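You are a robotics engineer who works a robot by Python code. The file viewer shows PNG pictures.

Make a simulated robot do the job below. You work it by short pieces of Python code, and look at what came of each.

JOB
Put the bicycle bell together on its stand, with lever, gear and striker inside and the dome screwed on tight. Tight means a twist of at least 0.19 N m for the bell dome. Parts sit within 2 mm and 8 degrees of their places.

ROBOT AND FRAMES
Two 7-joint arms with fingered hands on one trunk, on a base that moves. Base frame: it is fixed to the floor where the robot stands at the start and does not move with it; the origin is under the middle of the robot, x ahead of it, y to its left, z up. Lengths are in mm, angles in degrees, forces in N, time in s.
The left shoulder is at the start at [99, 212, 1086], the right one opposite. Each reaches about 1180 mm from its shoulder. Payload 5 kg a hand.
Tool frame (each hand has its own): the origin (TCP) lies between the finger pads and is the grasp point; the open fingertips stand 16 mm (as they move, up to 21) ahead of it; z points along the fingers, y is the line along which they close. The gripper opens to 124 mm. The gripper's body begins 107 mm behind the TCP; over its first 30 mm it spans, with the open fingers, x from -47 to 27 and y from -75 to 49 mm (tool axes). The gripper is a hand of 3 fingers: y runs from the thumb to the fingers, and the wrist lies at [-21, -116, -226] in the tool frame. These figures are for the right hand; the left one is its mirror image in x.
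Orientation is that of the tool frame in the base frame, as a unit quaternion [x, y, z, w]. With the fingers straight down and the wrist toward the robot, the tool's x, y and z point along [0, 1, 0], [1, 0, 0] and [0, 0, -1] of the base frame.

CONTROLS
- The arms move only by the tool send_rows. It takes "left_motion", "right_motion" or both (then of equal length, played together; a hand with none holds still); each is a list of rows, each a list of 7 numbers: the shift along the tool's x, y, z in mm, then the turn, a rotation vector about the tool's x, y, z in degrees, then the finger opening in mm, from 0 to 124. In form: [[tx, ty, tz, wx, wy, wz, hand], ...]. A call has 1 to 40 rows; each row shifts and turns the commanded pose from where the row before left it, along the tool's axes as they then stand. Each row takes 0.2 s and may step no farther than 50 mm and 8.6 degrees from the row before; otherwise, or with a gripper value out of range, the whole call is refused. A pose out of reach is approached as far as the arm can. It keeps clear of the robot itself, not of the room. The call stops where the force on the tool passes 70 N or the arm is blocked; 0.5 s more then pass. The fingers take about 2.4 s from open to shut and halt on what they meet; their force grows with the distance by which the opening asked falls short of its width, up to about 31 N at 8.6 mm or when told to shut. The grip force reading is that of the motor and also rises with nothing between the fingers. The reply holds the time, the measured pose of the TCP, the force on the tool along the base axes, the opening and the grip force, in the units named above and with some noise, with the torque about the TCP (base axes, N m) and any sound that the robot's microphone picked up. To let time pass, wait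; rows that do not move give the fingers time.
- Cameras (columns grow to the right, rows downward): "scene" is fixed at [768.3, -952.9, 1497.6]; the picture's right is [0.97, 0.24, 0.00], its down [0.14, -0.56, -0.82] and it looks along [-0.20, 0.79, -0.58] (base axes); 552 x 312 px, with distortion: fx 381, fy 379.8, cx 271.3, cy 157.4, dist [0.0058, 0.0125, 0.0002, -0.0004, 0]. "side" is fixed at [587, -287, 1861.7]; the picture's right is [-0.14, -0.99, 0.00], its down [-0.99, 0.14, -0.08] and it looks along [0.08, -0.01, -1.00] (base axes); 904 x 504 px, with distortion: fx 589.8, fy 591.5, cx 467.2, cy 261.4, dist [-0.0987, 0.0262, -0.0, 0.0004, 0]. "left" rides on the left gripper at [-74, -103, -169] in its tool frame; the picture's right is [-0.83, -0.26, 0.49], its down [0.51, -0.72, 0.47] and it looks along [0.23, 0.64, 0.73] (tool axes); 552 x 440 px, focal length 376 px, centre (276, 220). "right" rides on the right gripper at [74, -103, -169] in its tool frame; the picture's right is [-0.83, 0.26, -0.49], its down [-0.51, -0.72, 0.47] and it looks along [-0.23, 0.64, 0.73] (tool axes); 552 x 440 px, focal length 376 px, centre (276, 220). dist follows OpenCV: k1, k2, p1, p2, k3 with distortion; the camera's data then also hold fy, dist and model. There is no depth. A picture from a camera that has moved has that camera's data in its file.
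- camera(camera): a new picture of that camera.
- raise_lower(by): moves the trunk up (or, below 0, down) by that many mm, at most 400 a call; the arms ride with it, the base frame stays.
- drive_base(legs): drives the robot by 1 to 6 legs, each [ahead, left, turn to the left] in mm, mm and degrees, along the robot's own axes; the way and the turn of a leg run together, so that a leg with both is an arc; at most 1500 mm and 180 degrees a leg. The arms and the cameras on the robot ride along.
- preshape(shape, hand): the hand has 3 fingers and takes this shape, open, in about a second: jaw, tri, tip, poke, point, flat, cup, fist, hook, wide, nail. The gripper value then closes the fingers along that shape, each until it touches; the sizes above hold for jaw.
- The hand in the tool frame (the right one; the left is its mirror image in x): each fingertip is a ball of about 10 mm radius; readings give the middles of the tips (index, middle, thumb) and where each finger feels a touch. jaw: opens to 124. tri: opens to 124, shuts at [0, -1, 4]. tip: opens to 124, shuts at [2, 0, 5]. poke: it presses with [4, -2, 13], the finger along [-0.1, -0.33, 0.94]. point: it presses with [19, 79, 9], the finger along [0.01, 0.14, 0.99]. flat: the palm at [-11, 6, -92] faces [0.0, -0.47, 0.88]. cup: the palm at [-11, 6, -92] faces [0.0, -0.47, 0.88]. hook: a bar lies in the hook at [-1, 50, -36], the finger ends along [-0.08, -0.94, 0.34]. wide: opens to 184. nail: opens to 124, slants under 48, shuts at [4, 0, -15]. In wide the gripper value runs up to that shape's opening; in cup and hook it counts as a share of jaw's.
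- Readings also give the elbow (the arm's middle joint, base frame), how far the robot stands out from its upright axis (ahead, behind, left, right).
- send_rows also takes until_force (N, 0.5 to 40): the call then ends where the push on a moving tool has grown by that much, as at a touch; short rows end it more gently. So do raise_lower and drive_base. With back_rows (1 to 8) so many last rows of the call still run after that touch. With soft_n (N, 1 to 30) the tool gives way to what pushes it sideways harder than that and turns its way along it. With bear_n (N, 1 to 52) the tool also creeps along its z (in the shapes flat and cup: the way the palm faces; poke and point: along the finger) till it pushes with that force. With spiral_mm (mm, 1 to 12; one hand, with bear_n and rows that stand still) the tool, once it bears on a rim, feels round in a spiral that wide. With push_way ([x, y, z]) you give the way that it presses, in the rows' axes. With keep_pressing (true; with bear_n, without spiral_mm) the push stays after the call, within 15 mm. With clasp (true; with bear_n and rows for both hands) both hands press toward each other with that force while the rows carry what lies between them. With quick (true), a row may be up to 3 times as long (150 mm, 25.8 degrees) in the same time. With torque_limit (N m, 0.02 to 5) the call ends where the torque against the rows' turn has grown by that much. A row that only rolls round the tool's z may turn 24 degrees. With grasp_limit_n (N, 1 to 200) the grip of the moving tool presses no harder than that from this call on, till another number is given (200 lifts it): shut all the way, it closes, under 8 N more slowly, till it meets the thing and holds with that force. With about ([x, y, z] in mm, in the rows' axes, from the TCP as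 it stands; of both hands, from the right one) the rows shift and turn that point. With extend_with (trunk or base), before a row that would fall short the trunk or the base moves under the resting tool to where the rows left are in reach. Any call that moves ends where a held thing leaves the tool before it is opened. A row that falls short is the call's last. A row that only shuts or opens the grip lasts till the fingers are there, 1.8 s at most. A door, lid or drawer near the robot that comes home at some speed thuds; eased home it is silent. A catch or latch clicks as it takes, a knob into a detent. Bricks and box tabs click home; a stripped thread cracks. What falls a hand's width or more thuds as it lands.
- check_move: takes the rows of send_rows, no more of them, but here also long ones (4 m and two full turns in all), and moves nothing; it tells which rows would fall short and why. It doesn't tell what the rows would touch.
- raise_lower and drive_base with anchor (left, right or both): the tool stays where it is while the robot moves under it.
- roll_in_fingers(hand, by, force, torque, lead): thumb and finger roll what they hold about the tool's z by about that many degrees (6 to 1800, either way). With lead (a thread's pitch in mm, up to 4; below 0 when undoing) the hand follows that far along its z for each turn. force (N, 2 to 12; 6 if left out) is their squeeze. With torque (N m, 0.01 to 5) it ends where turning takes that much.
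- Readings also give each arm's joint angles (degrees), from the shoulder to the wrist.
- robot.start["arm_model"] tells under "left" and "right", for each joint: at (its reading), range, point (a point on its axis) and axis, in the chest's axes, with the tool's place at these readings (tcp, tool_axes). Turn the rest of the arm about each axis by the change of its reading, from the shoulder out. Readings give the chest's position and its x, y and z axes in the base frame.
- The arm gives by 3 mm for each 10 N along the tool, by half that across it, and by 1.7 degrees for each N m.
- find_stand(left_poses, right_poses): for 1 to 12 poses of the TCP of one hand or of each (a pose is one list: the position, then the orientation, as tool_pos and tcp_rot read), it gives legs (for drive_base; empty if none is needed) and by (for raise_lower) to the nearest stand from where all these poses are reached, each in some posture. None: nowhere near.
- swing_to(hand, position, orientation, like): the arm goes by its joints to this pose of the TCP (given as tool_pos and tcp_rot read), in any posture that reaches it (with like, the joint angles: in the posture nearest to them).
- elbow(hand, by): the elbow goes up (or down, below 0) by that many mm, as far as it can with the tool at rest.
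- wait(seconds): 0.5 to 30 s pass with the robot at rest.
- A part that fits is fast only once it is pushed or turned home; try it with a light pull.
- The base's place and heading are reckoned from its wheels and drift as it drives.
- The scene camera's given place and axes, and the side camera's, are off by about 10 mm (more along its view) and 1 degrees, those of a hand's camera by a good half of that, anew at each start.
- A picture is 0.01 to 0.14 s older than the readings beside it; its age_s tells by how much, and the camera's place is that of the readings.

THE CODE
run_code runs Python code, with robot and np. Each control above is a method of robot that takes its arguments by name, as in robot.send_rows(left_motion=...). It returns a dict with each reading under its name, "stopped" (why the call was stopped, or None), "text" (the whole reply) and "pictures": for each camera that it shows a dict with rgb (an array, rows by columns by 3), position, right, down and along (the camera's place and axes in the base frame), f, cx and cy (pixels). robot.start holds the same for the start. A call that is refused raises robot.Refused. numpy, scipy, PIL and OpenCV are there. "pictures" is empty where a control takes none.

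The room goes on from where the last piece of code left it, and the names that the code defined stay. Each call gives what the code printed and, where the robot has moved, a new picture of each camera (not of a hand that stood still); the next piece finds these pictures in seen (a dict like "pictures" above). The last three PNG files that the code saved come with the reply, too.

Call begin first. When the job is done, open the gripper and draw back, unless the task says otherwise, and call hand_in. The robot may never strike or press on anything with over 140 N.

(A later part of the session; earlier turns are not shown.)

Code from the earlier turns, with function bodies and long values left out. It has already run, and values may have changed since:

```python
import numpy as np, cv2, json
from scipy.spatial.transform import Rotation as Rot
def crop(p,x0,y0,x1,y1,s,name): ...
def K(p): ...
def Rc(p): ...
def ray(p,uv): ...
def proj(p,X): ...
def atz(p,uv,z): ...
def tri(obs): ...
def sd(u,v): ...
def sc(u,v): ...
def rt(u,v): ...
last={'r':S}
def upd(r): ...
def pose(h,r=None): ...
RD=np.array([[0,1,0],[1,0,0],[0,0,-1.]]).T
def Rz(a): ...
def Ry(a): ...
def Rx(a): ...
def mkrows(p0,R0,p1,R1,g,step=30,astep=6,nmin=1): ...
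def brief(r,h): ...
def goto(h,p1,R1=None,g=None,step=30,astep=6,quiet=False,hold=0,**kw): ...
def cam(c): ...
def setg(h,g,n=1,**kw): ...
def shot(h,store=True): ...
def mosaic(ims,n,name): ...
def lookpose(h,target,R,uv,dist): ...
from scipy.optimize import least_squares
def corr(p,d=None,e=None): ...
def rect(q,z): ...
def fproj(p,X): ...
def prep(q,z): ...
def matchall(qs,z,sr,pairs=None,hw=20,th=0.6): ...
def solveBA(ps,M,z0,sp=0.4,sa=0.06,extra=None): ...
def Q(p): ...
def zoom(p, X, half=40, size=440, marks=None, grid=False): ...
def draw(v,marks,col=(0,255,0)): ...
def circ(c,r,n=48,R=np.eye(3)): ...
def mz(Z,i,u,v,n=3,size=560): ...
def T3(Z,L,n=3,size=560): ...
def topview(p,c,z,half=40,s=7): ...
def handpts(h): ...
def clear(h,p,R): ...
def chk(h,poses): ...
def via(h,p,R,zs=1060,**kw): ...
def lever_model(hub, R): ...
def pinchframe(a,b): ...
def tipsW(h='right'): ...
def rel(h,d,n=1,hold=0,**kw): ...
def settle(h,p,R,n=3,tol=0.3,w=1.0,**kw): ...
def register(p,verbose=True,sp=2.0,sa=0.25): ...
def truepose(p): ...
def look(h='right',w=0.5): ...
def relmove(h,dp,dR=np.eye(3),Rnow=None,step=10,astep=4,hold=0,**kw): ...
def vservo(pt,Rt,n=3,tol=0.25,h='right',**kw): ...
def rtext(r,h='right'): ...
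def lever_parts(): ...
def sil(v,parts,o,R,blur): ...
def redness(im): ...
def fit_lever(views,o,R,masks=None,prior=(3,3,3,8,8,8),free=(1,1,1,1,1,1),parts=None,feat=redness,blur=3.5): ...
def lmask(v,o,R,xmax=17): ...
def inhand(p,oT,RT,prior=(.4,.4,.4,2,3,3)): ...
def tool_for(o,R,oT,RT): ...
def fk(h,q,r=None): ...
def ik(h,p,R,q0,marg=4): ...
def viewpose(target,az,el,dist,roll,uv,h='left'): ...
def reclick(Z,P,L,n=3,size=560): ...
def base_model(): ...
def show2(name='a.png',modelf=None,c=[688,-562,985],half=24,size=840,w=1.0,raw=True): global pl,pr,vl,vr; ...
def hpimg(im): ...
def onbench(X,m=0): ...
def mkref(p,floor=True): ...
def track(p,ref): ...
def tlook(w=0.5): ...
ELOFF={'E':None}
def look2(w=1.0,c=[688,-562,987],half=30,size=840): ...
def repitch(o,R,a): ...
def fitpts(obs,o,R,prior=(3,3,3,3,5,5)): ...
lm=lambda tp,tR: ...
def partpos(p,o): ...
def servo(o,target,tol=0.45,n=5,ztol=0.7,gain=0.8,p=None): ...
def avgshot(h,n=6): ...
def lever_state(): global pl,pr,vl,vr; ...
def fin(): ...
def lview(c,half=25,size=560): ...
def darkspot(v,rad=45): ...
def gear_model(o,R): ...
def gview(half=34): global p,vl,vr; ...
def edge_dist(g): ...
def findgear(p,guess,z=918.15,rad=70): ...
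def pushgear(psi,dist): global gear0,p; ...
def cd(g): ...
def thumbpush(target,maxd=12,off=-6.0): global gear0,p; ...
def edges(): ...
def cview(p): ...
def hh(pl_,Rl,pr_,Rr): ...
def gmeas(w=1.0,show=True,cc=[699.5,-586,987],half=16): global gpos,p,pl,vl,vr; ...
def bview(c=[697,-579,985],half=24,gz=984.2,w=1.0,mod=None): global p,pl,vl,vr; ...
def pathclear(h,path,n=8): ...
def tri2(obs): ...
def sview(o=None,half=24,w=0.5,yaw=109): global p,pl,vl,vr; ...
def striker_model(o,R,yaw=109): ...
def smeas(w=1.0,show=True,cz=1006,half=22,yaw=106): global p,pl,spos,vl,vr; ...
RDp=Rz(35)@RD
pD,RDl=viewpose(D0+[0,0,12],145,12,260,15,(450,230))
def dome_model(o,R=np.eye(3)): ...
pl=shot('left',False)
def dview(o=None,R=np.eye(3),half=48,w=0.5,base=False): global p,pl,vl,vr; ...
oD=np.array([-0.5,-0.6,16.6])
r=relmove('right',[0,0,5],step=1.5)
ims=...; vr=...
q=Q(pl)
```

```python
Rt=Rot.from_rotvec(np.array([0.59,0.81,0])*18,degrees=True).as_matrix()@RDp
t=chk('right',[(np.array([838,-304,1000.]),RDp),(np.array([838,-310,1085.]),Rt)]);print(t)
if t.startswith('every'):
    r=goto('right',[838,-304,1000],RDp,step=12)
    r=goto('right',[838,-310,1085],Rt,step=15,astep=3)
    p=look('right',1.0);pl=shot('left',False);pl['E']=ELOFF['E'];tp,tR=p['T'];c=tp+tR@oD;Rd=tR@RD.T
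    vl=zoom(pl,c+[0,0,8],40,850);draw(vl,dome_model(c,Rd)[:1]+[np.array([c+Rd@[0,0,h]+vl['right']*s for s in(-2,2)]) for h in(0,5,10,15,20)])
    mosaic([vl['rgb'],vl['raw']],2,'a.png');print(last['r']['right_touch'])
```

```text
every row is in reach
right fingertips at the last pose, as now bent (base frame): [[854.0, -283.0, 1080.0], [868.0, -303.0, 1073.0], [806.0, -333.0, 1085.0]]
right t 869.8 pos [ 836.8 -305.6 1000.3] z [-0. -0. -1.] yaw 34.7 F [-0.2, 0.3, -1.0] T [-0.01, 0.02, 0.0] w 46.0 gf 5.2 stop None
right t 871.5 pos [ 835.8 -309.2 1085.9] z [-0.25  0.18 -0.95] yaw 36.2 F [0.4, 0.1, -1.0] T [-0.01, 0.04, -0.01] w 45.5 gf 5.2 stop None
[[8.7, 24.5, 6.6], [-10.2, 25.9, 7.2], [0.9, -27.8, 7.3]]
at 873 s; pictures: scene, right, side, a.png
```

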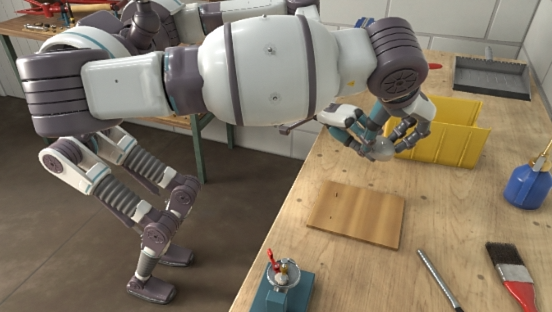

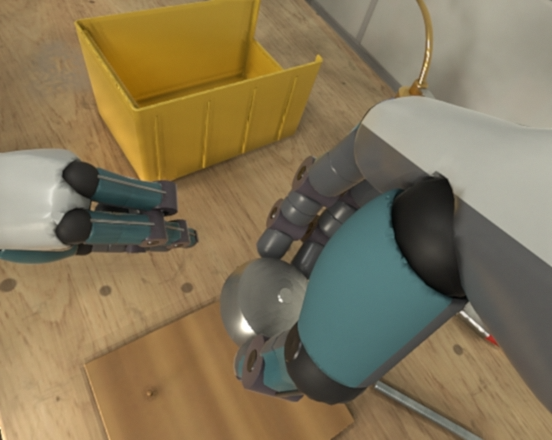

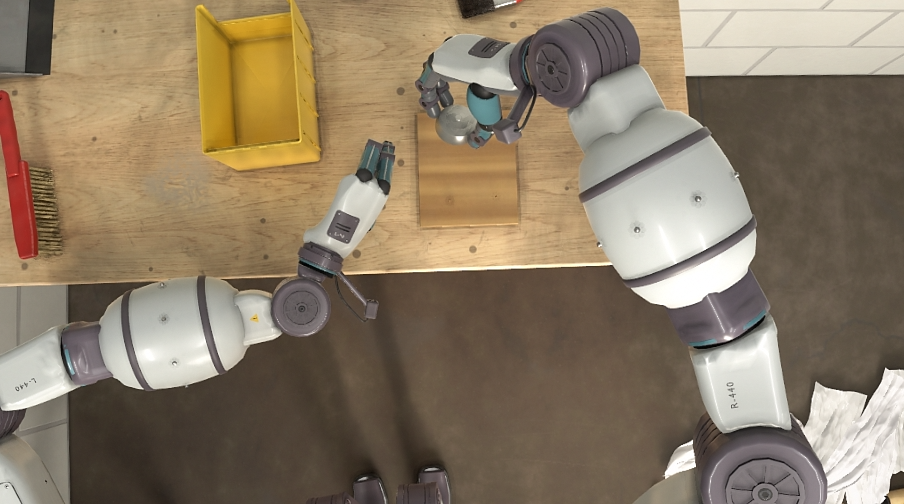

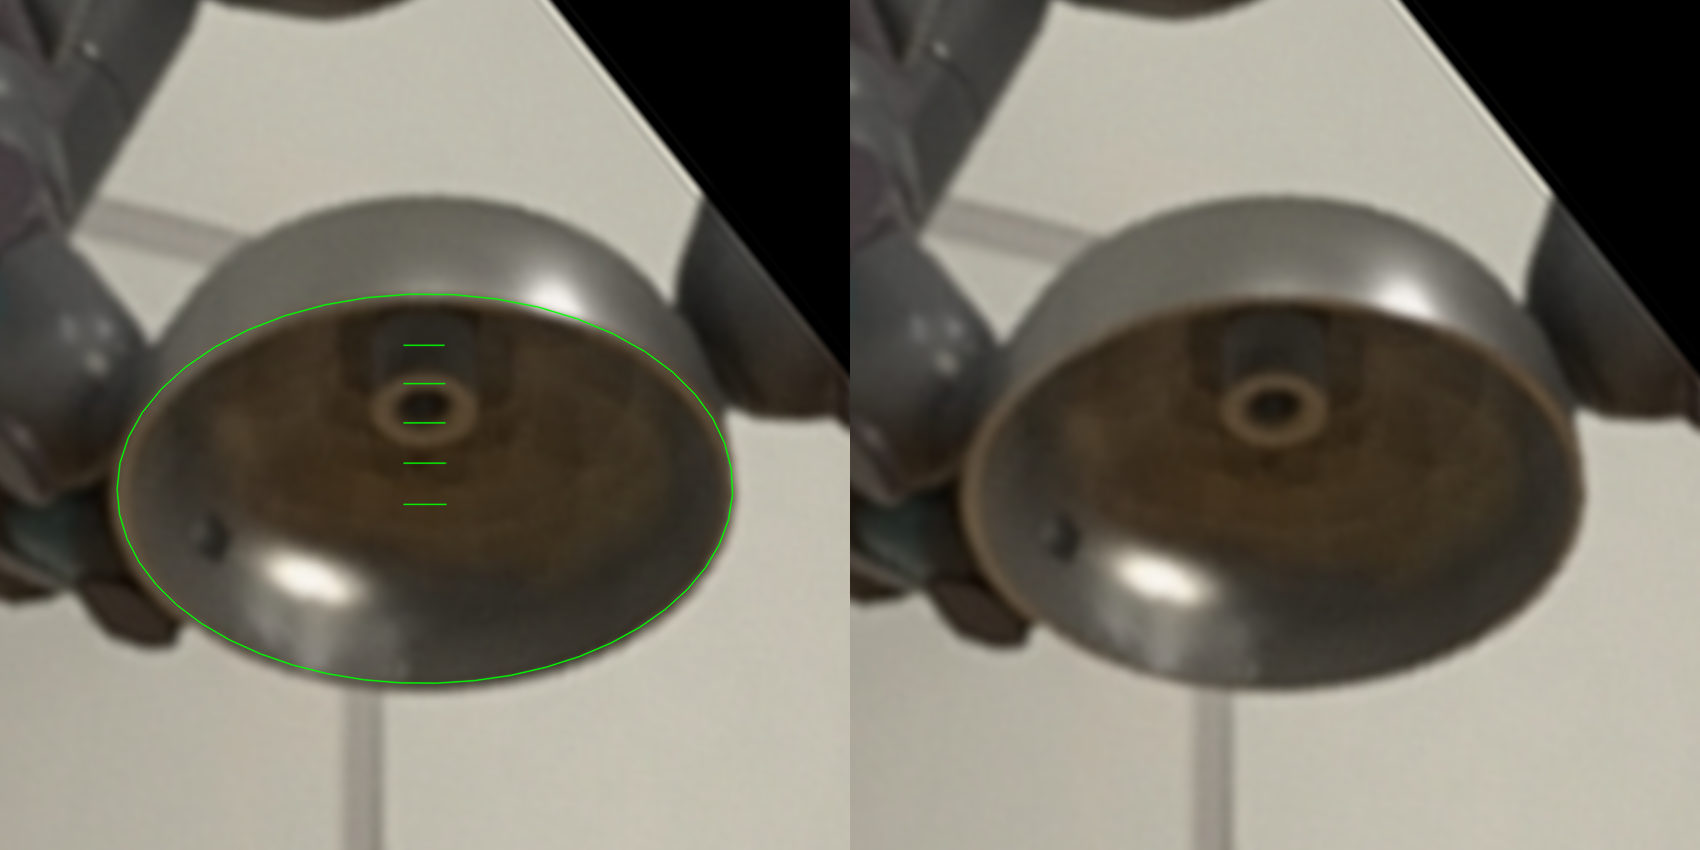

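```python
r=goto('right',[825,-340,1065],RDp,step=15,astep=3)
res=[]
psis=range(-20,91,10)
for az in (115,125,140,150,160,170,180):
  for el in (5,):
   for dist in (200,220,240,260,280):
    for roll in range(-90,31,15):
      for uv in [(450,230),(470,330),(440,110)]:
        pq,Rq=viewpose([700,-571.4,990],az,el,dist,roll,uv)
        c=clear('left',pq,Rq)[0]
        if c<25:continue
        d=min(hh(pq,Rq,np.array([700,-571.4,z]),Rz(s_)@RD) for z in(998,1030) for s_ in psis)
        if d>30: res.append((dist,az,el,roll,uv,c,round(d),pq.round(),Rq[:,2].round(2)))
res.sort(key=lambda t:t[0])
for t in res[:45]:print(t)
print(chk('right',[(np.array([700,-571,1060.]),Rz(85)@RD),(np.array([700,-571,1000.]),Rz(85)@RD),(np.array([700,-571,1000.]),Rz(-18)@RD)]))
```

```text
right t 874.6 pos [ 827.3 -340.4 1064.9] z [-0.  0. -1.] yaw 35.2 F [-0.4, -0.1, -1.0] T [-0.01, 0.02, 0.0] w 45.5 gf 5.1 stop None
(200, 170, 5, 0, (440, 110), 37.1, 30, array([ 682., -450.,  962.]), array([ 0.68,  0.06, -0.73]))
(200, 180, 5, 0, (440, 110), 37.1, 34, array([ 661., -455.,  962.]), array([ 0.66,  0.18, -0.73]))
(220, 115, 5, -30, (450, 230), 26.3, 35, array([ 765., -493.,  962.]), array([ 0.23, -0.82, -0.52]))
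(220, 115, 5, 0, (440, 110), 29.2, 31, array([ 781., -469.,  964.]), array([ 0.44, -0.52, -0.73]))
(220, 125, 5, -30, (450, 230), 26.3, 35, array([ 750., -483.,  962.]), array([ 0.37, -0.77, -0.52]))
(220, 125, 5, 0, (440, 110), 32.6, 31, array([ 762., -457.,  964.]), array([ 0.52, -0.43, -0.73]))
(220, 140, 5, -45, (470, 330), 38.9, 33, array([ 730., -469.,  980.]), array([ 0.62, -0.73, -0.29]))
(220, 140, 5, -30, (450, 230), 29.9, 35, array([ 725., -473.,  962.]), array([ 0.56, -0.64, -0.52]))
(220, 140, 5, 0, (440, 110), 35.5, 32, array([ 730., -445.,  964.]), array([ 0.62, -0.28, -0.73]))
(220, 150, 5, -45, (470, 330), 38.9, 33, array([ 711., -465.,  980.]), array([ 0.74, -0.61, -0.29]))
(220, 150, 5, -30, (450, 230), 29.9, 36, array([ 708., -470.,  962.]), array([ 0.66, -0.54, -0.52]))
(220, 150, 5, 0, (440, 110), 38.8, 34, array([ 707., -441.,  964.]), array([ 0.66, -0.17, -0.73]))
(220, 160, 5, -45, (470, 330), 33.1, 33, array([ 693., -465.,  980.]), array([ 0.84, -0.47, -0.29]))
(220, 160, 5, -30, (450, 230), 29.9, 36, array([ 690., -470.,  962.]), array([ 0.74, -0.42, -0.52]))
(220, 160, 5, 0, (440, 110), 38.8, 37, array([ 685., -442.,  964.]), array([ 0.68, -0.06, -0.73]))
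(220, 170, 5, -45, (470, 330), 28.9, 33, array([ 674., -468.,  980.]), array([ 0.9 , -0.32, -0.29]))
(220, 170, 5, 0, (440, 110), 38.8, 40, array([ 663., -447.,  964.]), array([ 0.68,  0.06, -0.73]))
(220, 180, 5, -45, (470, 330), 27.9, 36, array([ 657., -474.,  980.]), array([ 0.95, -0.16, -0.29]))
(220, 180, 5, 0, (440, 110), 38.8, 46, array([ 641., -455.,  964.]), array([ 0.66,  0.18, -0.73]))
(220, 180, 5, 15, (440, 110), 69.0, 31, array([ 644., -451.,  995.]), array([ 0.66,  0.35, -0.66]))
(240, 115, 5, -30, (450, 230), 26.1, 42, array([ 756., -475.,  964.]), array([ 0.23, -0.82, -0.52]))
(240, 125, 5, -30, (450, 230), 29.5, 42, array([ 739., -467.,  964.]), array([ 0.37, -0.77, -0.52]))
(240, 125, 5, 0, (440, 110), 31.1, 44, array([ 750., -440.,  966.]), array([ 0.52, -0.43, -0.73]))
(240, 140, 5, -45, (470, 330), 40.6, 41, array([ 714., -456.,  981.]), array([ 0.62, -0.73, -0.29]))
(240, 140, 5, -30, (450, 230), 31.6, 43, array([ 710., -460.,  964.]), array([ 0.56, -0.64, -0.52]))
(240, 140, 5, -15, (450, 230), 52.1, 30, array([ 715., -458.,  989.]), array([ 0.63, -0.55, -0.54]))
(240, 140, 5, 0, (440, 110), 35.9, 45, array([ 715., -432.,  966.]), array([ 0.62, -0.28, -0.73]))
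(240, 150, 5, -45, (470, 330), 40.6, 42, array([ 694., -455.,  981.]), array([ 0.74, -0.61, -0.29]))
(240, 150, 5, -30, (450, 230), 31.6, 43, array([ 691., -460.,  964.]), array([ 0.66, -0.54, -0.52]))
(240, 150, 5, -30, (470, 330), 60.0, 30, array([ 696., -456., 1007.]), array([ 0.77, -0.56, -0.32]))
(240, 150, 5, -15, (450, 230), 52.1, 31, array([ 695., -457.,  989.]), array([ 0.72, -0.43, -0.54]))
(240, 150, 5, 0, (440, 110), 40.6, 45, array([ 690., -431.,  966.]), array([ 0.66, -0.17, -0.73]))
(240, 160, 5, -60, (470, 330), 25.0, 49, array([ 670., -464.,  957.]), array([ 0.82, -0.52, -0.24]))
(240, 160, 5, -45, (470, 330), 41.1, 42, array([ 674., -458.,  981.]), array([ 0.84, -0.47, -0.29]))
(240, 160, 5, -30, (450, 230), 33.1, 44, array([ 672., -463.,  964.]), array([ 0.74, -0.42, -0.52]))
(240, 160, 5, -30, (470, 330), 58.4, 30, array([ 676., -458., 1007.]), array([ 0.85, -0.41, -0.32]))
(240, 160, 5, -15, (450, 230), 52.5, 31, array([ 675., -459.,  989.]), array([ 0.78, -0.3 , -0.54]))
(240, 160, 5, 0, (440, 110), 40.6, 48, array([ 666., -435.,  966.]), array([ 0.68, -0.06, -0.73]))
(240, 160, 5, 15, (440, 110), 70.3, 35, array([ 670., -432.,  997.]), array([ 0.74,  0.1 , -0.66]))
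(240, 170, 5, -45, (470, 330), 37.6, 45, array([ 655., -464.,  981.]), array([ 0.9 , -0.32, -0.29]))
(240, 170, 5, -30, (450, 230), 29.6, 45, array([ 653., -470.,  964.]), array([ 0.8 , -0.28, -0.52]))
(240, 170, 5, -30, (470, 330), 57.5, 33, array([ 657., -464., 1007.]), array([ 0.91, -0.26, -0.32]))
(240, 170, 5, -15, (450, 230), 49.6, 34, array([ 656., -465.,  989.]), array([ 0.82, -0.16, -0.54]))
(240, 170, 5, 0, (440, 110), 40.6, 54, array([ 643., -443.,  966.]), array([ 0.68,  0.06, -0.73]))
(240, 170, 5, 15, (440, 110), 70.6, 41, array([ 646., -440.,  997.]), array([ 0.71,  0.23, -0.66]))
every row is in reach
right fingertips at the last pose, as now bent (base frame): [[732.0, -570.0, 994.0], [725.0, -593.0, 994.0], [665.0, -560.0, 995.0]]
at 875 s; pictures: scene, right, side
```

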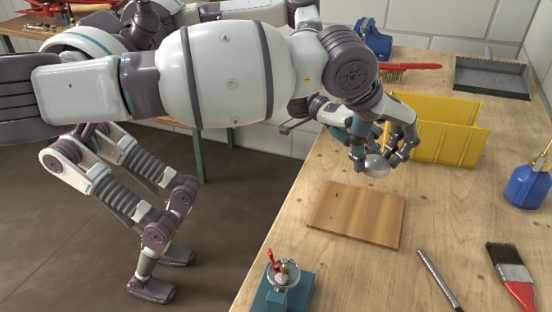

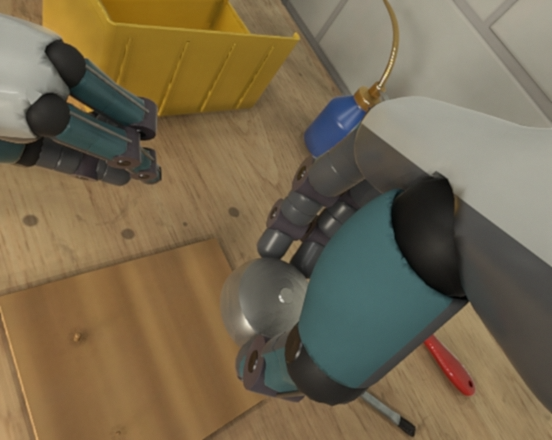

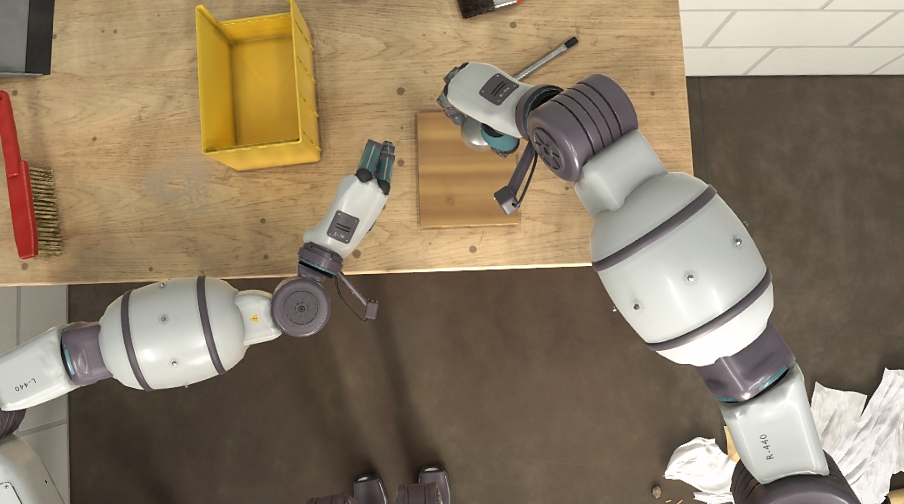

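```python
R80=Rz(80)@RD
r=goto('right',[702,-572,1062],R80,step=20,astep=4)
pX,RX=viewpose([700,-571.4,990],160,5,220,0,(440,110))
path=[(np.array([760,-230,1010.]),RDl),(pX+[-10,50,25],RX),(pX,RX)]
print(chk('left',path),pathclear('left',path))
print(rtext(last['r']))
```

```text
right t 877.9 pos [ 702.9 -574.2 1062.5] z [-0. -0. -1.] yaw 79.7 F [-0.4, 0.0, 0.0] T [0.01, 0.05, 0.03] w 45.5 gf 5.3 stop None
every row is in reach
left fingertips at the last pose, as now bent (base frame): [[698.0, -446.0, 970.0], [644.0, -426.0, 1002.0], [676.0, -440.0, 949.0]] [(44.9, 0, 5), (54.9, 3, 1), (38.8, 0, 1)]
t: 877.9
right_tool_pos: [702.9, -574.2, 1062.5]
right_tcp_rot: [0.09, 0.996, -0.001, 0.0]
right_wrist_force: [-0.4, 0.0, 0.0]
right_wrist_torque: [0.01, 0.05, 0.03]
right_grip_width: 45.5
right_grip_force: 5.3
right_shape: tri
right_fingertips: [[11.6, 31.0, 4.6], [-11.7, 32.1, 4.6], [0.8, -36.5, 4.2]]
right_touch: [[10.2, 24.0, 6.6], [-9.4, 25.5, 6.7], [1.1, -28.4, 6.5]]
right_joint angles: [-19.0, 111.0, 64.7, 69.7, 135.1, -93.6, -76.0]
right_elbow: [273.6, -644.6, 1193.6]
right joints allow a turn about the tool's z of: [260.0, -80.0]
None
at 878 s; pictures: scene, right, side
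```

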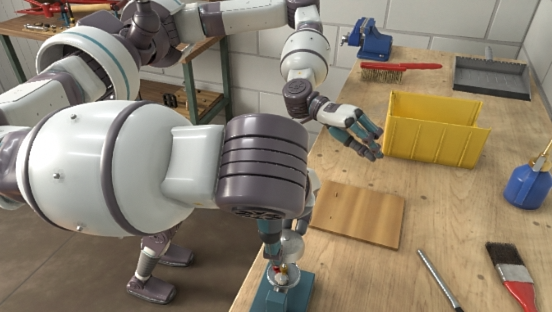

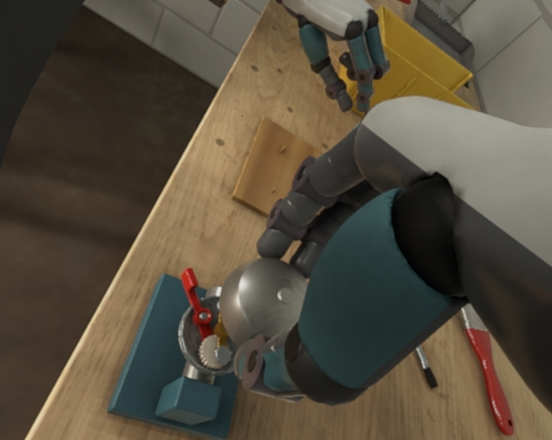

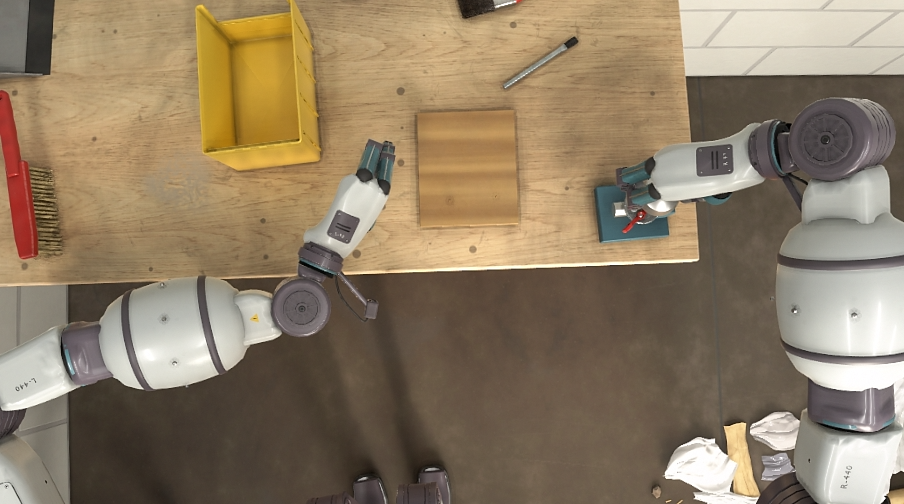

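```python
for pp,RR in path:
    r=goto('left',pp,RR,step=25)
    if r['stopped']:break
POST=np.array([700.1,-571.45])
p=look('right',0.5);tp,tR=p['T'];o=tp+tR@oD;print(o,p['E'])
r=relmove('right',np.array([*POST,1009])-o,R80@tR.T,Rnow=tR,step=6)
pl=look('left',1.0);print(pl['E']);ELOFF['E']=pl['E']
def dshow(cz=998,half=40,w=0.5,Rd=np.eye(3)):
    global p,pl,vr,vl,dpos
    p=look('right',w);pl=shot('left',False);pl['E']=ELOFF['E'];tp,tR=p['T'];dpos=tp+tR@oD
    vl=zoom(pl,[*POST,cz],half,850);vr=zoom(p,[*POST,cz],half+8,850)
    for v in(vr,vl):
        draw(v,dome_model(dpos,Rd));draw(v,base_model(),(255,255,0))
    print('t',last['r']['t'],'tcp',tp,'dome',dpos,'err',POST-dpos[:2],'tilt',np.degrees(tR[:2,2]),last['r'].get('right_touch'),last['r']['right_mean force'],last['r']['right_wrist_torque'],p['w'])
    mosaic([vl['rgb'],vr['rgb'],vl['raw'],vr['raw']],2,'a.png')
dshow(1005)
```

```text
left t 879.2 pos [ 757.7 -229.5 1008.5] z [ 0.76 -0.27 -0.59] yaw -51.0 F [-0.2, -0.5, -0.5] T [-0.02, -0.01, 0.0] w 8.7 gf 0.1 stop None
left t 881.3 pos [ 677.6 -393.6  990. ] z [ 0.68 -0.05 -0.73] yaw -7.2 F [0.0, 0.0, -0.1] T [0.03, -0.01, 0.02] w 8.7 gf 0.1 stop None
left t 882.4 pos [ 684.  -441.2  963.1] z [ 0.68 -0.06 -0.73] yaw -6.8 F [-0.1, 0.3, -0.1] T [-0.04, 0.0, 0.02] w 8.7 gf 0.1 stop None
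[ 704.04 -573.76 1044.34] [ 0.71  1.32 -0.26  0.09 -0.17 -0.07]
[ 1.83  1.11  0.57 -0.12  0.01 -0.03]
t 886.6 tcp [ 698.03 -569.81 1024.15] dome [ 698.42 -570.51 1007.55] err [ 1.68 -0.94] tilt [-0.01 -0.08] [[8.7, 23.7, 8.4], [-9.5, 25.6, 8.2], [0.9, -28.1, 7.2]] [0.03, -0.2, -0.46] [0.02, 0.02, -0.04] 44.8
at 887 s; pictures: scene, right, left, side, a.png
```

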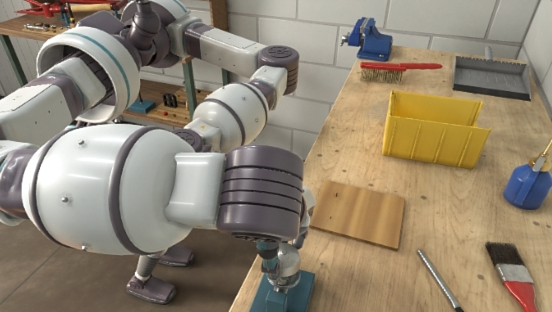

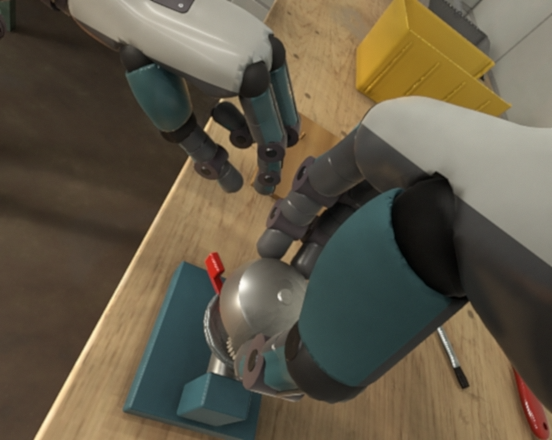

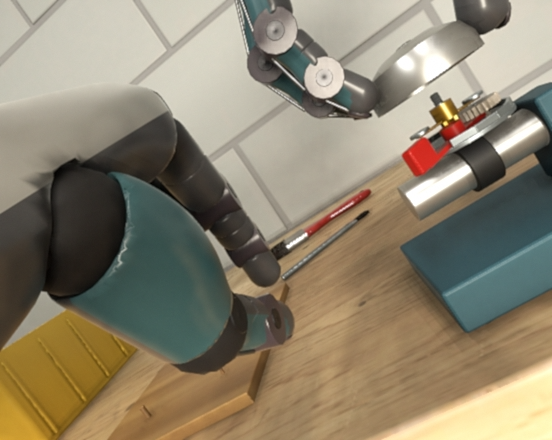

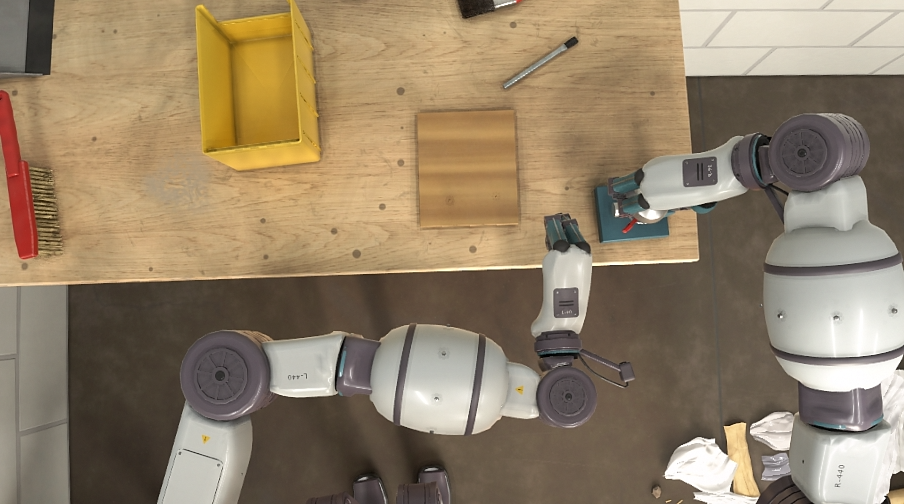

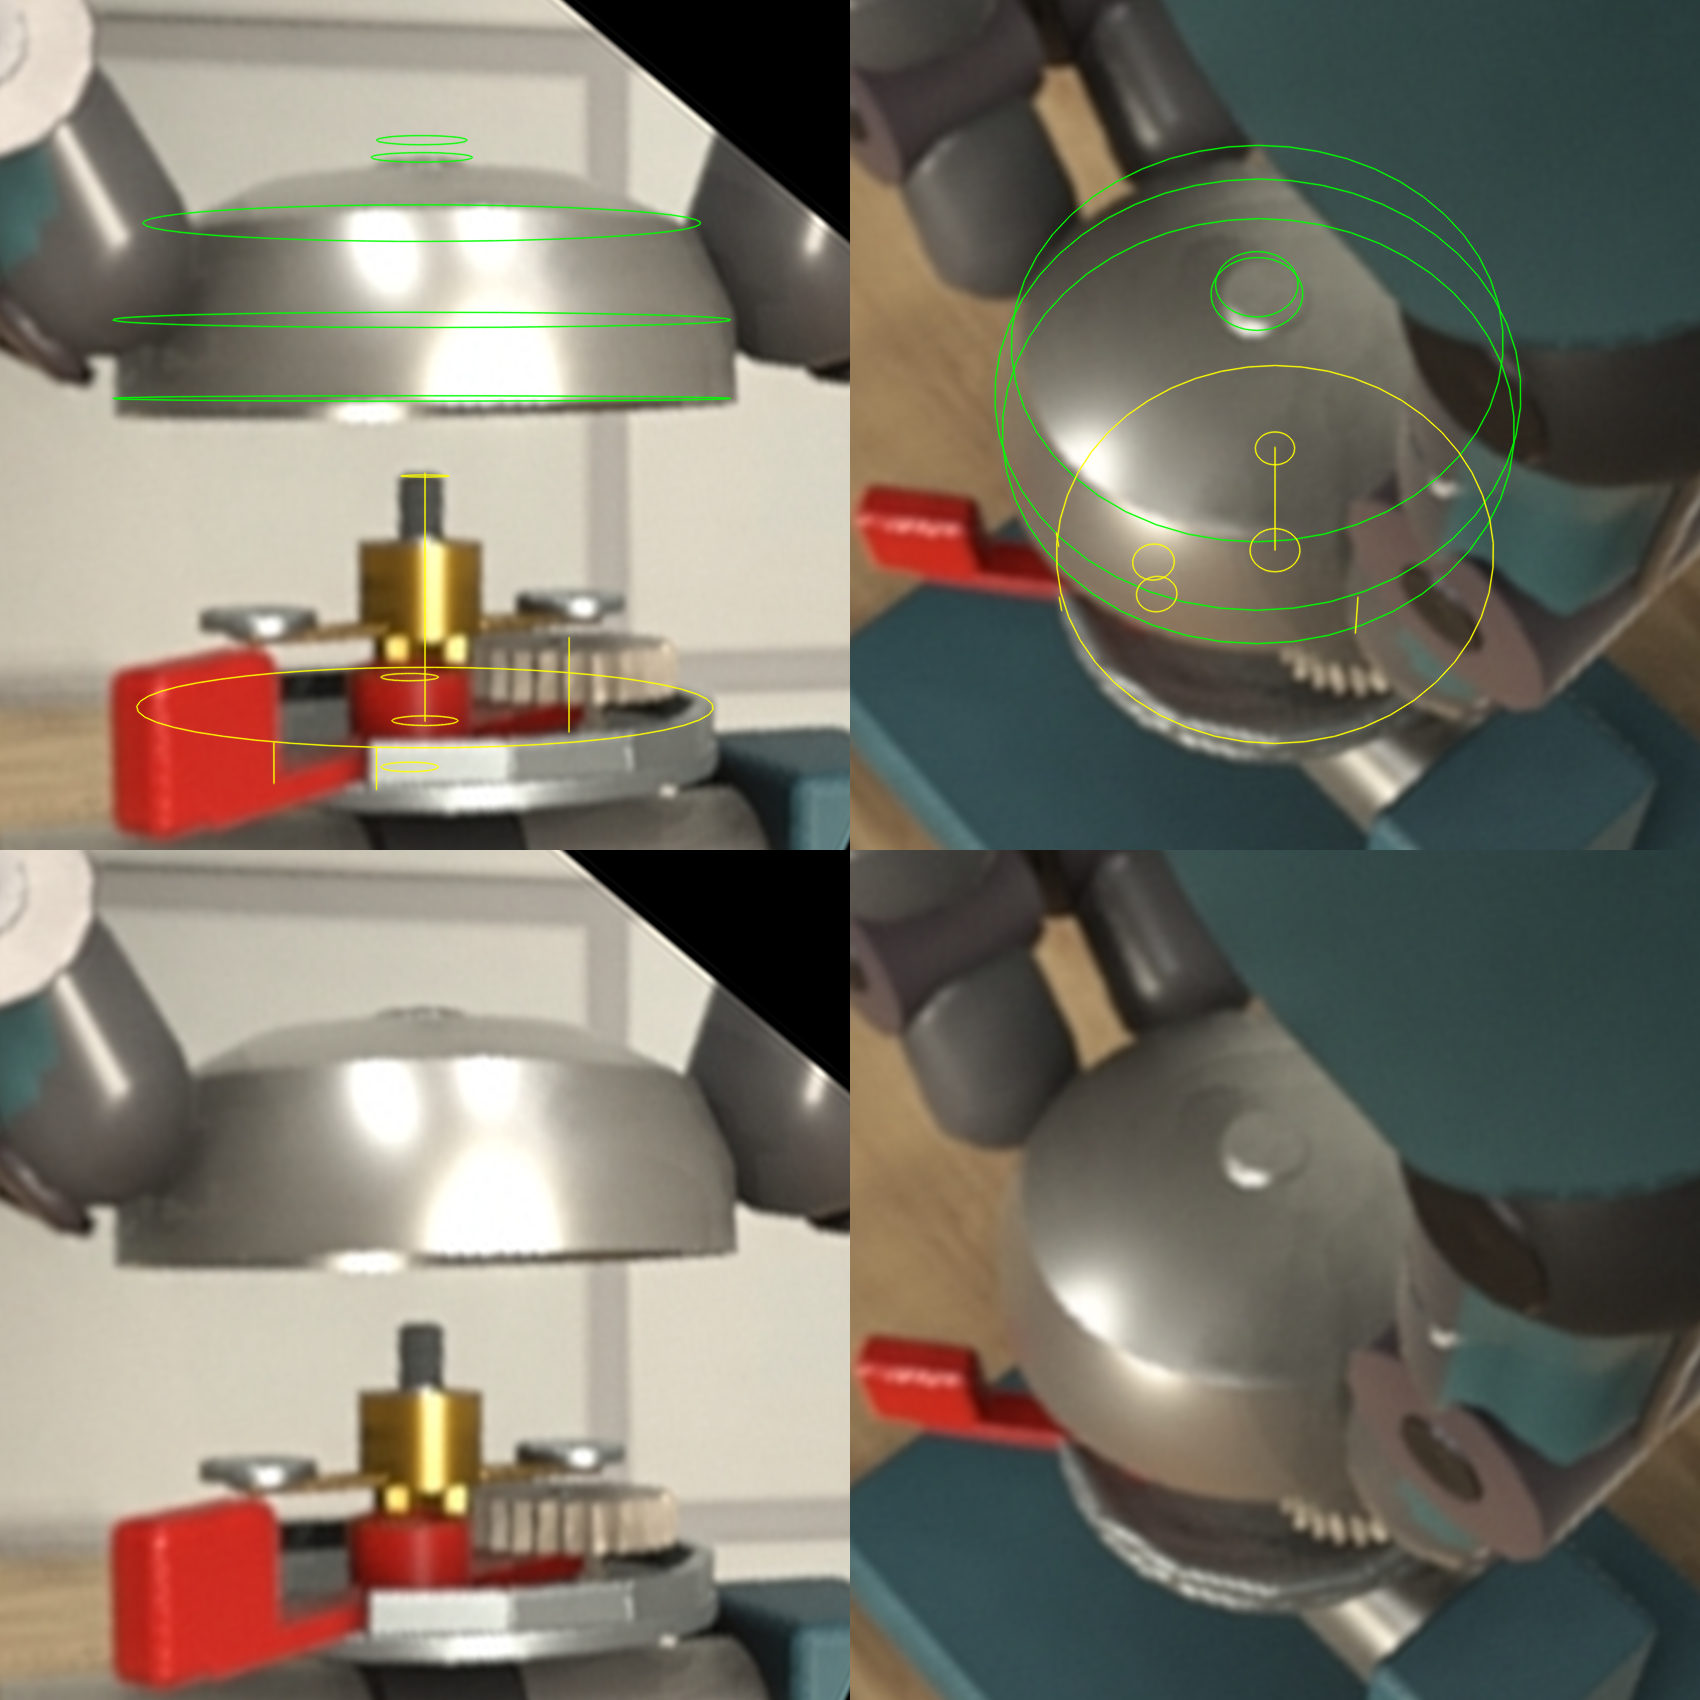

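```python
DP=[(0,28.7),(7.2,28.7),(16.3,25.8),(22.4,4.9),(23.5,4.4)]
def dfit(cons,o0,pts=[],prior=(2,2,2,3,3)):
    th=np.linspace(0,2*np.pi,720)
    def un(x):return o0+x[:3],Rot.from_rotvec([x[3],x[4],0],degrees=True).as_matrix()
    def f(x):
        o,R=un(x);res=[]
        for v,k,uv in cons:
            h,r_=DP[k];P=fproj(v,o+np.stack([r_*np.cos(th),r_*np.sin(th),np.full(720,h)],1)@R.T);d=np.linalg.norm(P-uv,axis=1);i=d.argmin()
            t=P[(i+1)%720]-P[i-1];t/=np.linalg.norm(t)+1e-9;res.append((P[i]-uv)@np.array([-t[1],t[0]])/2.5)
        for v,h,uv in pts: res+=list((fproj(v,o+R@[0,0,h])[0]-uv)/2.5)
        return np.concatenate([res,x/np.array(prior)])
    s=least_squares(f,np.zeros(5),diff_step=None,x_scale=1);print('res',(s.fun[:-5]*2.5).round(1));return un(s.x)
off=np.array([4,0])
cons=[(vl,0,np.array([425,401])+off),(vl,0,np.array([425,419])+off),(vl,0,np.array([640,400])+off),(vl,0,np.array([230,418])+off),(vr,0,np.array([407,649])),(vr,1,np.array([150,410])),(vr,2,np.array([420,538])),(vr,2,np.array([172,330]))]
o,Rd=dfit(cons,dpos,[(vl,0,np.array([425.5,408])+off),(vl,23.0,np.array([422,161])+off),(vr,22.6,np.array([413,298]))])
tp,tR=p['T'];print(o,np.degrees(Rd[:2,2]),'boss',o+Rd@[0,0,12],'in tool',tR.T@(o-tp),tR.T@(o+Rd@[0,0,12]-tp))
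for v in(vl,vr):v['rgb']=v['raw'].copy();draw(v,dome_model(o,Rd))
mosaic([vl['rgb'],vr['rgb']],2,'a.png')
```

```text
res [-0.4 -2.7  1.2  0.9  0.  -3.   5.3  1.3 -0.9 -0.1 -2.7  0.7 -0.3 -1. ]
[ 698.99 -571.45 1006.58] [-0.14  1.39] boss [ 698.96 -571.16 1018.57] in tool [-1.22 -1.43 17.57] [-1.14 -1.16  5.58]
at 887 s; pictures: a.png
```

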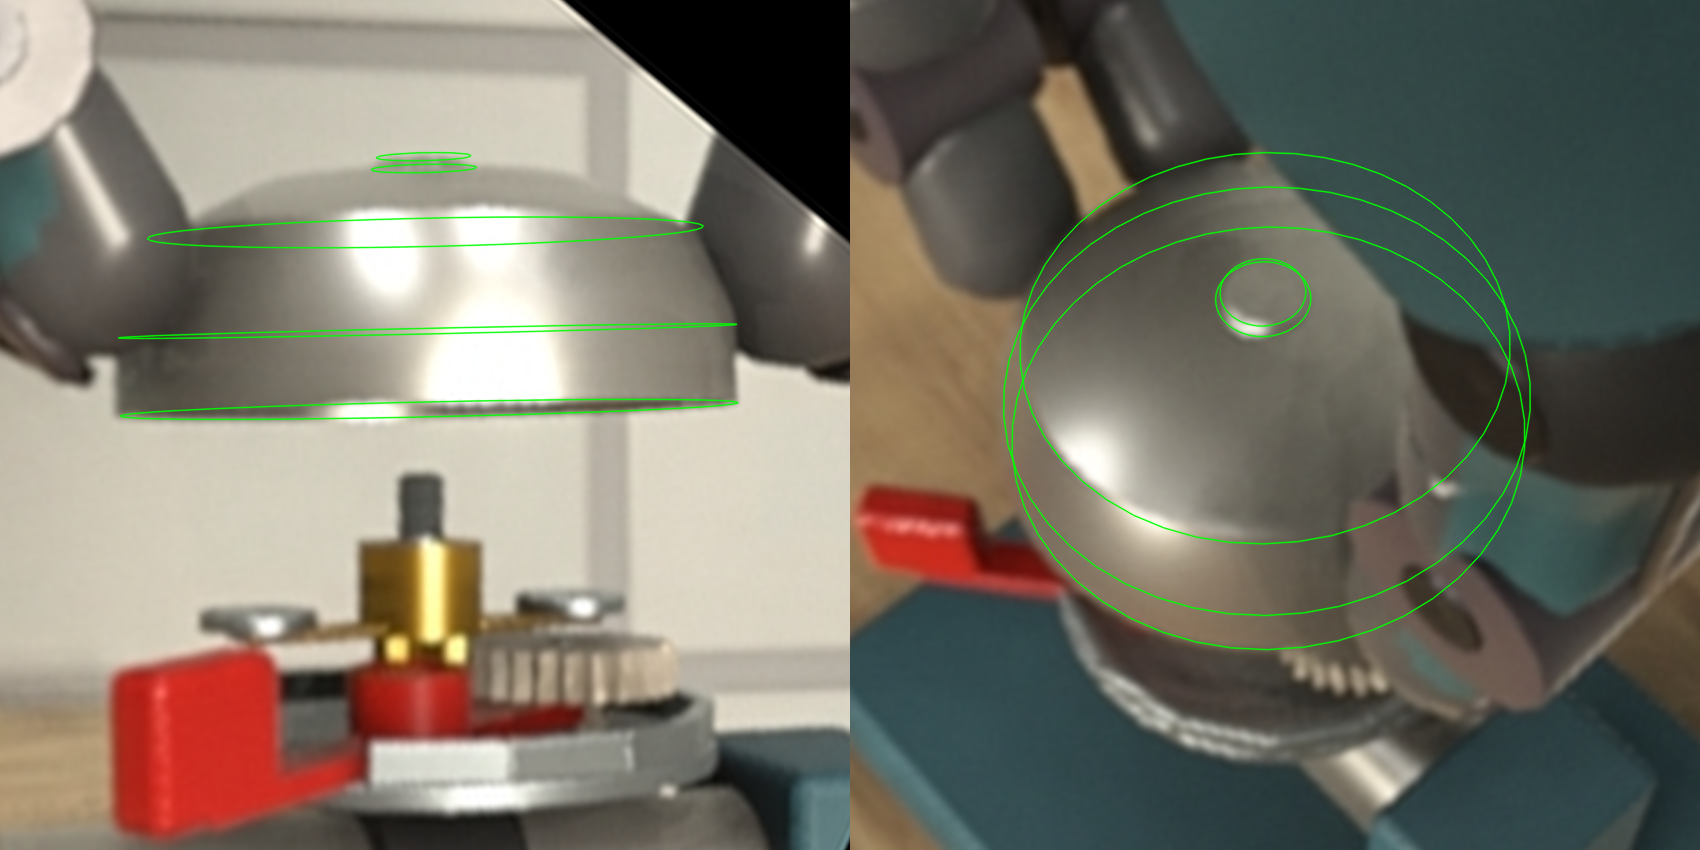

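```python
def dfit(cons,o0,pts=[],prior=(2,2,2,4,4),x0=np.zeros(5)):
    th=np.linspace(0,2*np.pi,721)[:-1]
    def un(x):return o0+x[:3],Rot.from_rotvec([x[3],x[4],0],degrees=True).as_matrix()
    def f(x):
        o,R=un(x);res=[]
        for v,k,uv,side in cons:
            h,r_=DP[k];W=np.stack([r_*np.cos(th),r_*np.sin(th),np.full(720,h)],1);P=fproj(v,o+W@R.T);d=np.linalg.norm(P-uv,axis=1)
            if side: d=d+1e4*((W[:,:2]@v['along'][:2])*side<0)
            i=d.argmin();t=P[(i+1)%720]-P[i-1];t/=np.linalg.norm(t)+1e-9;res.append((P[i]-uv)@np.array([-t[1],t[0]])/2.5)
        for v,h,uv in pts: res+=list((fproj(v,o+R@[0,0,h])[0]-uv)/2.5)
        return np.concatenate([res,x/np.array(prior)])
    s=least_squares(f,x0);print('res',(s.fun[:-5]*2.5).round(1));return un(s.x)
A=lambda *a:np.array(a,float)
cons=[(vl,0,A(425,401)+off,-1),(vl,0,A(425,419)+off,1),(vl,0,A(640,399)+off,-1),(vl,0,A(230,419)+off,1),(vl,2,A(425,208)+off,-1),(vr,0,A(407,649),0),(vr,1,A(150,410),0),(vr,2,A(420,538),0),(vr,2,A(172,330),0)]
o,Rd=dfit(cons,dpos,[(vl,0,A(425.5,408)+off),(vl,23.0,A(422,161)+off),(vr,22.6,A(413,298))])
tp,tR=p['T'];print(o,np.degrees(Rd[:2,2]),'boss',o+Rd@[0,0,12],'in tool',tR.T@(o-tp),tR.T@(o+Rd@[0,0,12]-tp))
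for v in(vl,vr):v['rgb']=v['raw'].copy();draw(v,dome_model(o,Rd))
mosaic([vl['rgb'],vr['rgb']],2,'a.png')
```

```text
res [ 1.   3.4 -0.7 -0.1 -2.8  0.8  0.5  3.   1.7  0.2  1.7 -2.7  2.9  3.2 -1.2]
[ 698.34 -571.31 1006.42] [2.43 0.68] boss [ 698.84 -571.17 1018.41] in tool [-0.56 -1.41 17.73] [-1.03 -1.2   5.74]
at 887 s; pictures: a.png
```

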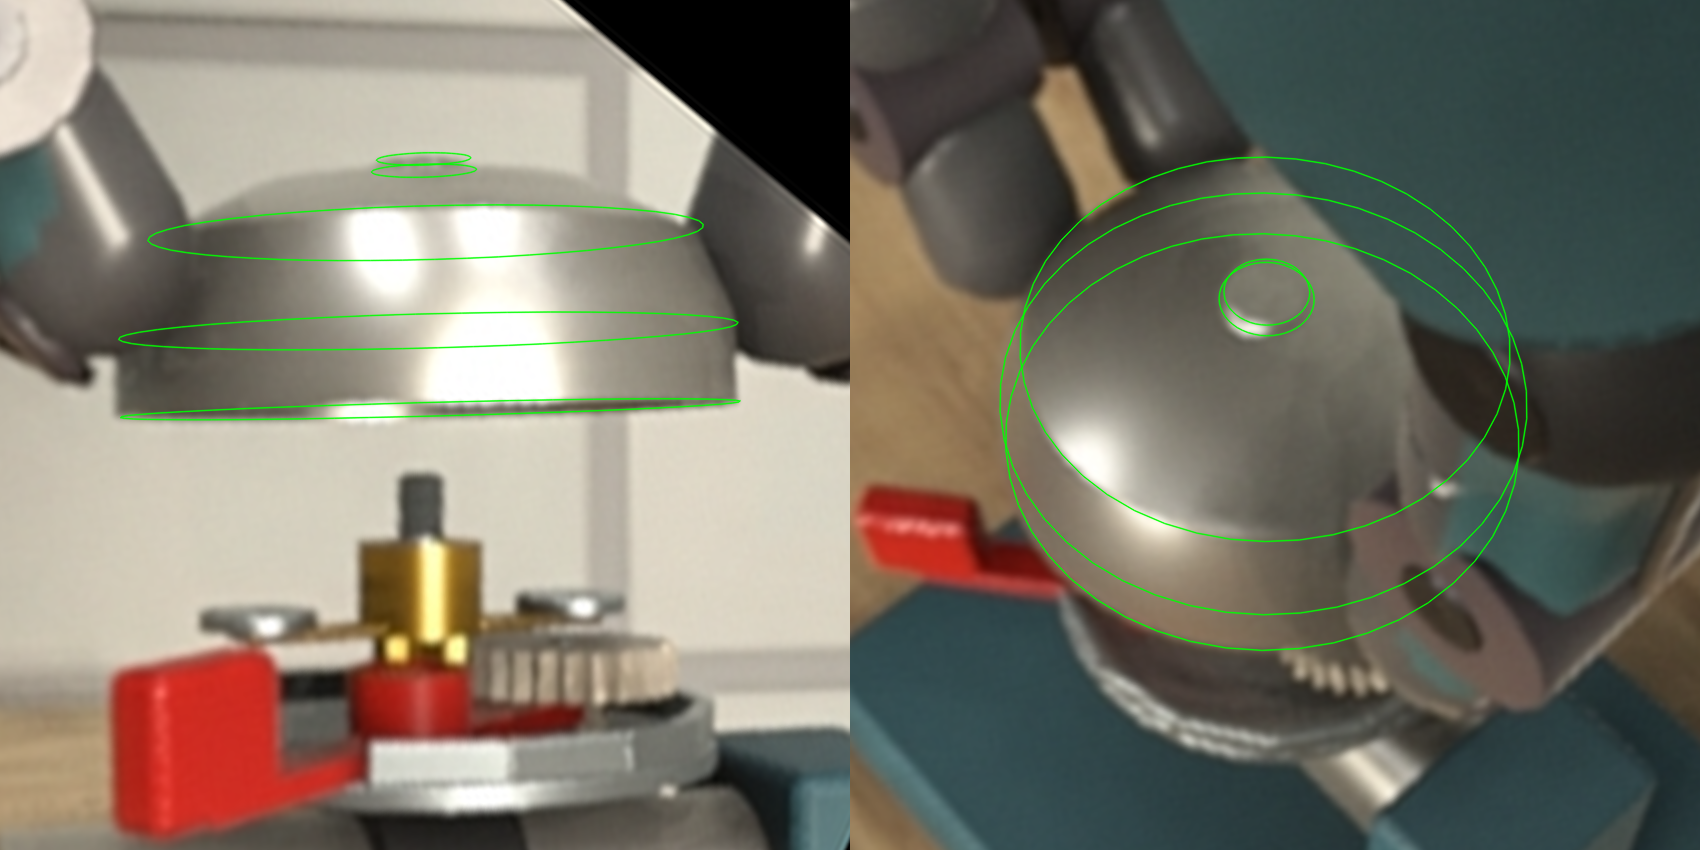

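```python
oB=tR.T@(o+Rd@[0,0,12]-tp); aD=tR.T@Rd[:,2]   # boss face centre and dome's up axis in the tool frame
def levelR(tR):
    a=tR@aD;ax=np.cross(a,[0,0,1.]);return Rot.from_rotvec(ax).as_matrix()
def dmove(target,lev=True,step=2,**kw):
    tp,tR=p['T'];dR=levelR(tR) if lev else np.eye(3)
    if np.degrees(Rot.from_matrix(dR).magnitude())<0.4:dR=np.eye(3)
    return relmove('right',np.array(target)-(dR@tR)@oB-tp,dR,Rnow=tR,step=step,**kw)
def dlook(w=1.0,show=False,cz=995,half=36):
    global p,pl,vl,vr,bpos
    p=look('right',w);tp,tR=p['T'];bpos=tp+tR@oB;a=tR@aD
    print('t',last['r']['t'],'boss',bpos,'err',POST-bpos[:2],'face-top %.2f'%(bpos[2]-1000.5),'tilt',np.degrees(a[:2]),'F',last['r']['right_mean force'],'T',last['r']['right_wrist_torque'],'w',p['w'])
    if show:
        pl=shot('left',False);pl['E']=ELOFF['E'];Rd=Rot.from_rotvec(np.cross([0,0,1.],a)).as_matrix()
        vl=zoom(pl,[*POST,cz],half,850);vr=zoom(p,[*POST,cz],half+8,850)
        for v in(vr,vl):draw(v,dome_model(bpos-12*a,Rd));draw(v,base_model()[:1],(255,255,0))
        mosaic([vl['rgb'],vr['rgb'],vl['raw'],vr['raw']],2,'a.png');print(last['r'].get('right_touch'))
    return bpos
r=dmove([*POST,1011.5],step=2);b=dlook()
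r=dmove([*POST,1003.5],step=2);b=dlook(show=True)
```

```text
t 888.8 boss [ 699.46 -570.95 1013.21] err [ 0.64 -0.5 ] face-top 12.71 tilt [-0.17  0.1 ] F [-0.11, -0.01, -0.65] T [-0.01, 0.01, 0.01] w 44.8
t 891.0 boss [ 701.4  -571.64 1004.03] err [-1.3   0.19] face-top 3.53 tilt [-0.16  0.1 ] F [-0.31, 0.0, -0.5] T [0.0, 0.0, -0.06] w 43.4
[[9.5, 24.0, 7.7], [-10.6, 24.2, 8.1], [1.4, -27.9, 7.1]]
at 892 s; pictures: scene, right, side, a.png
```

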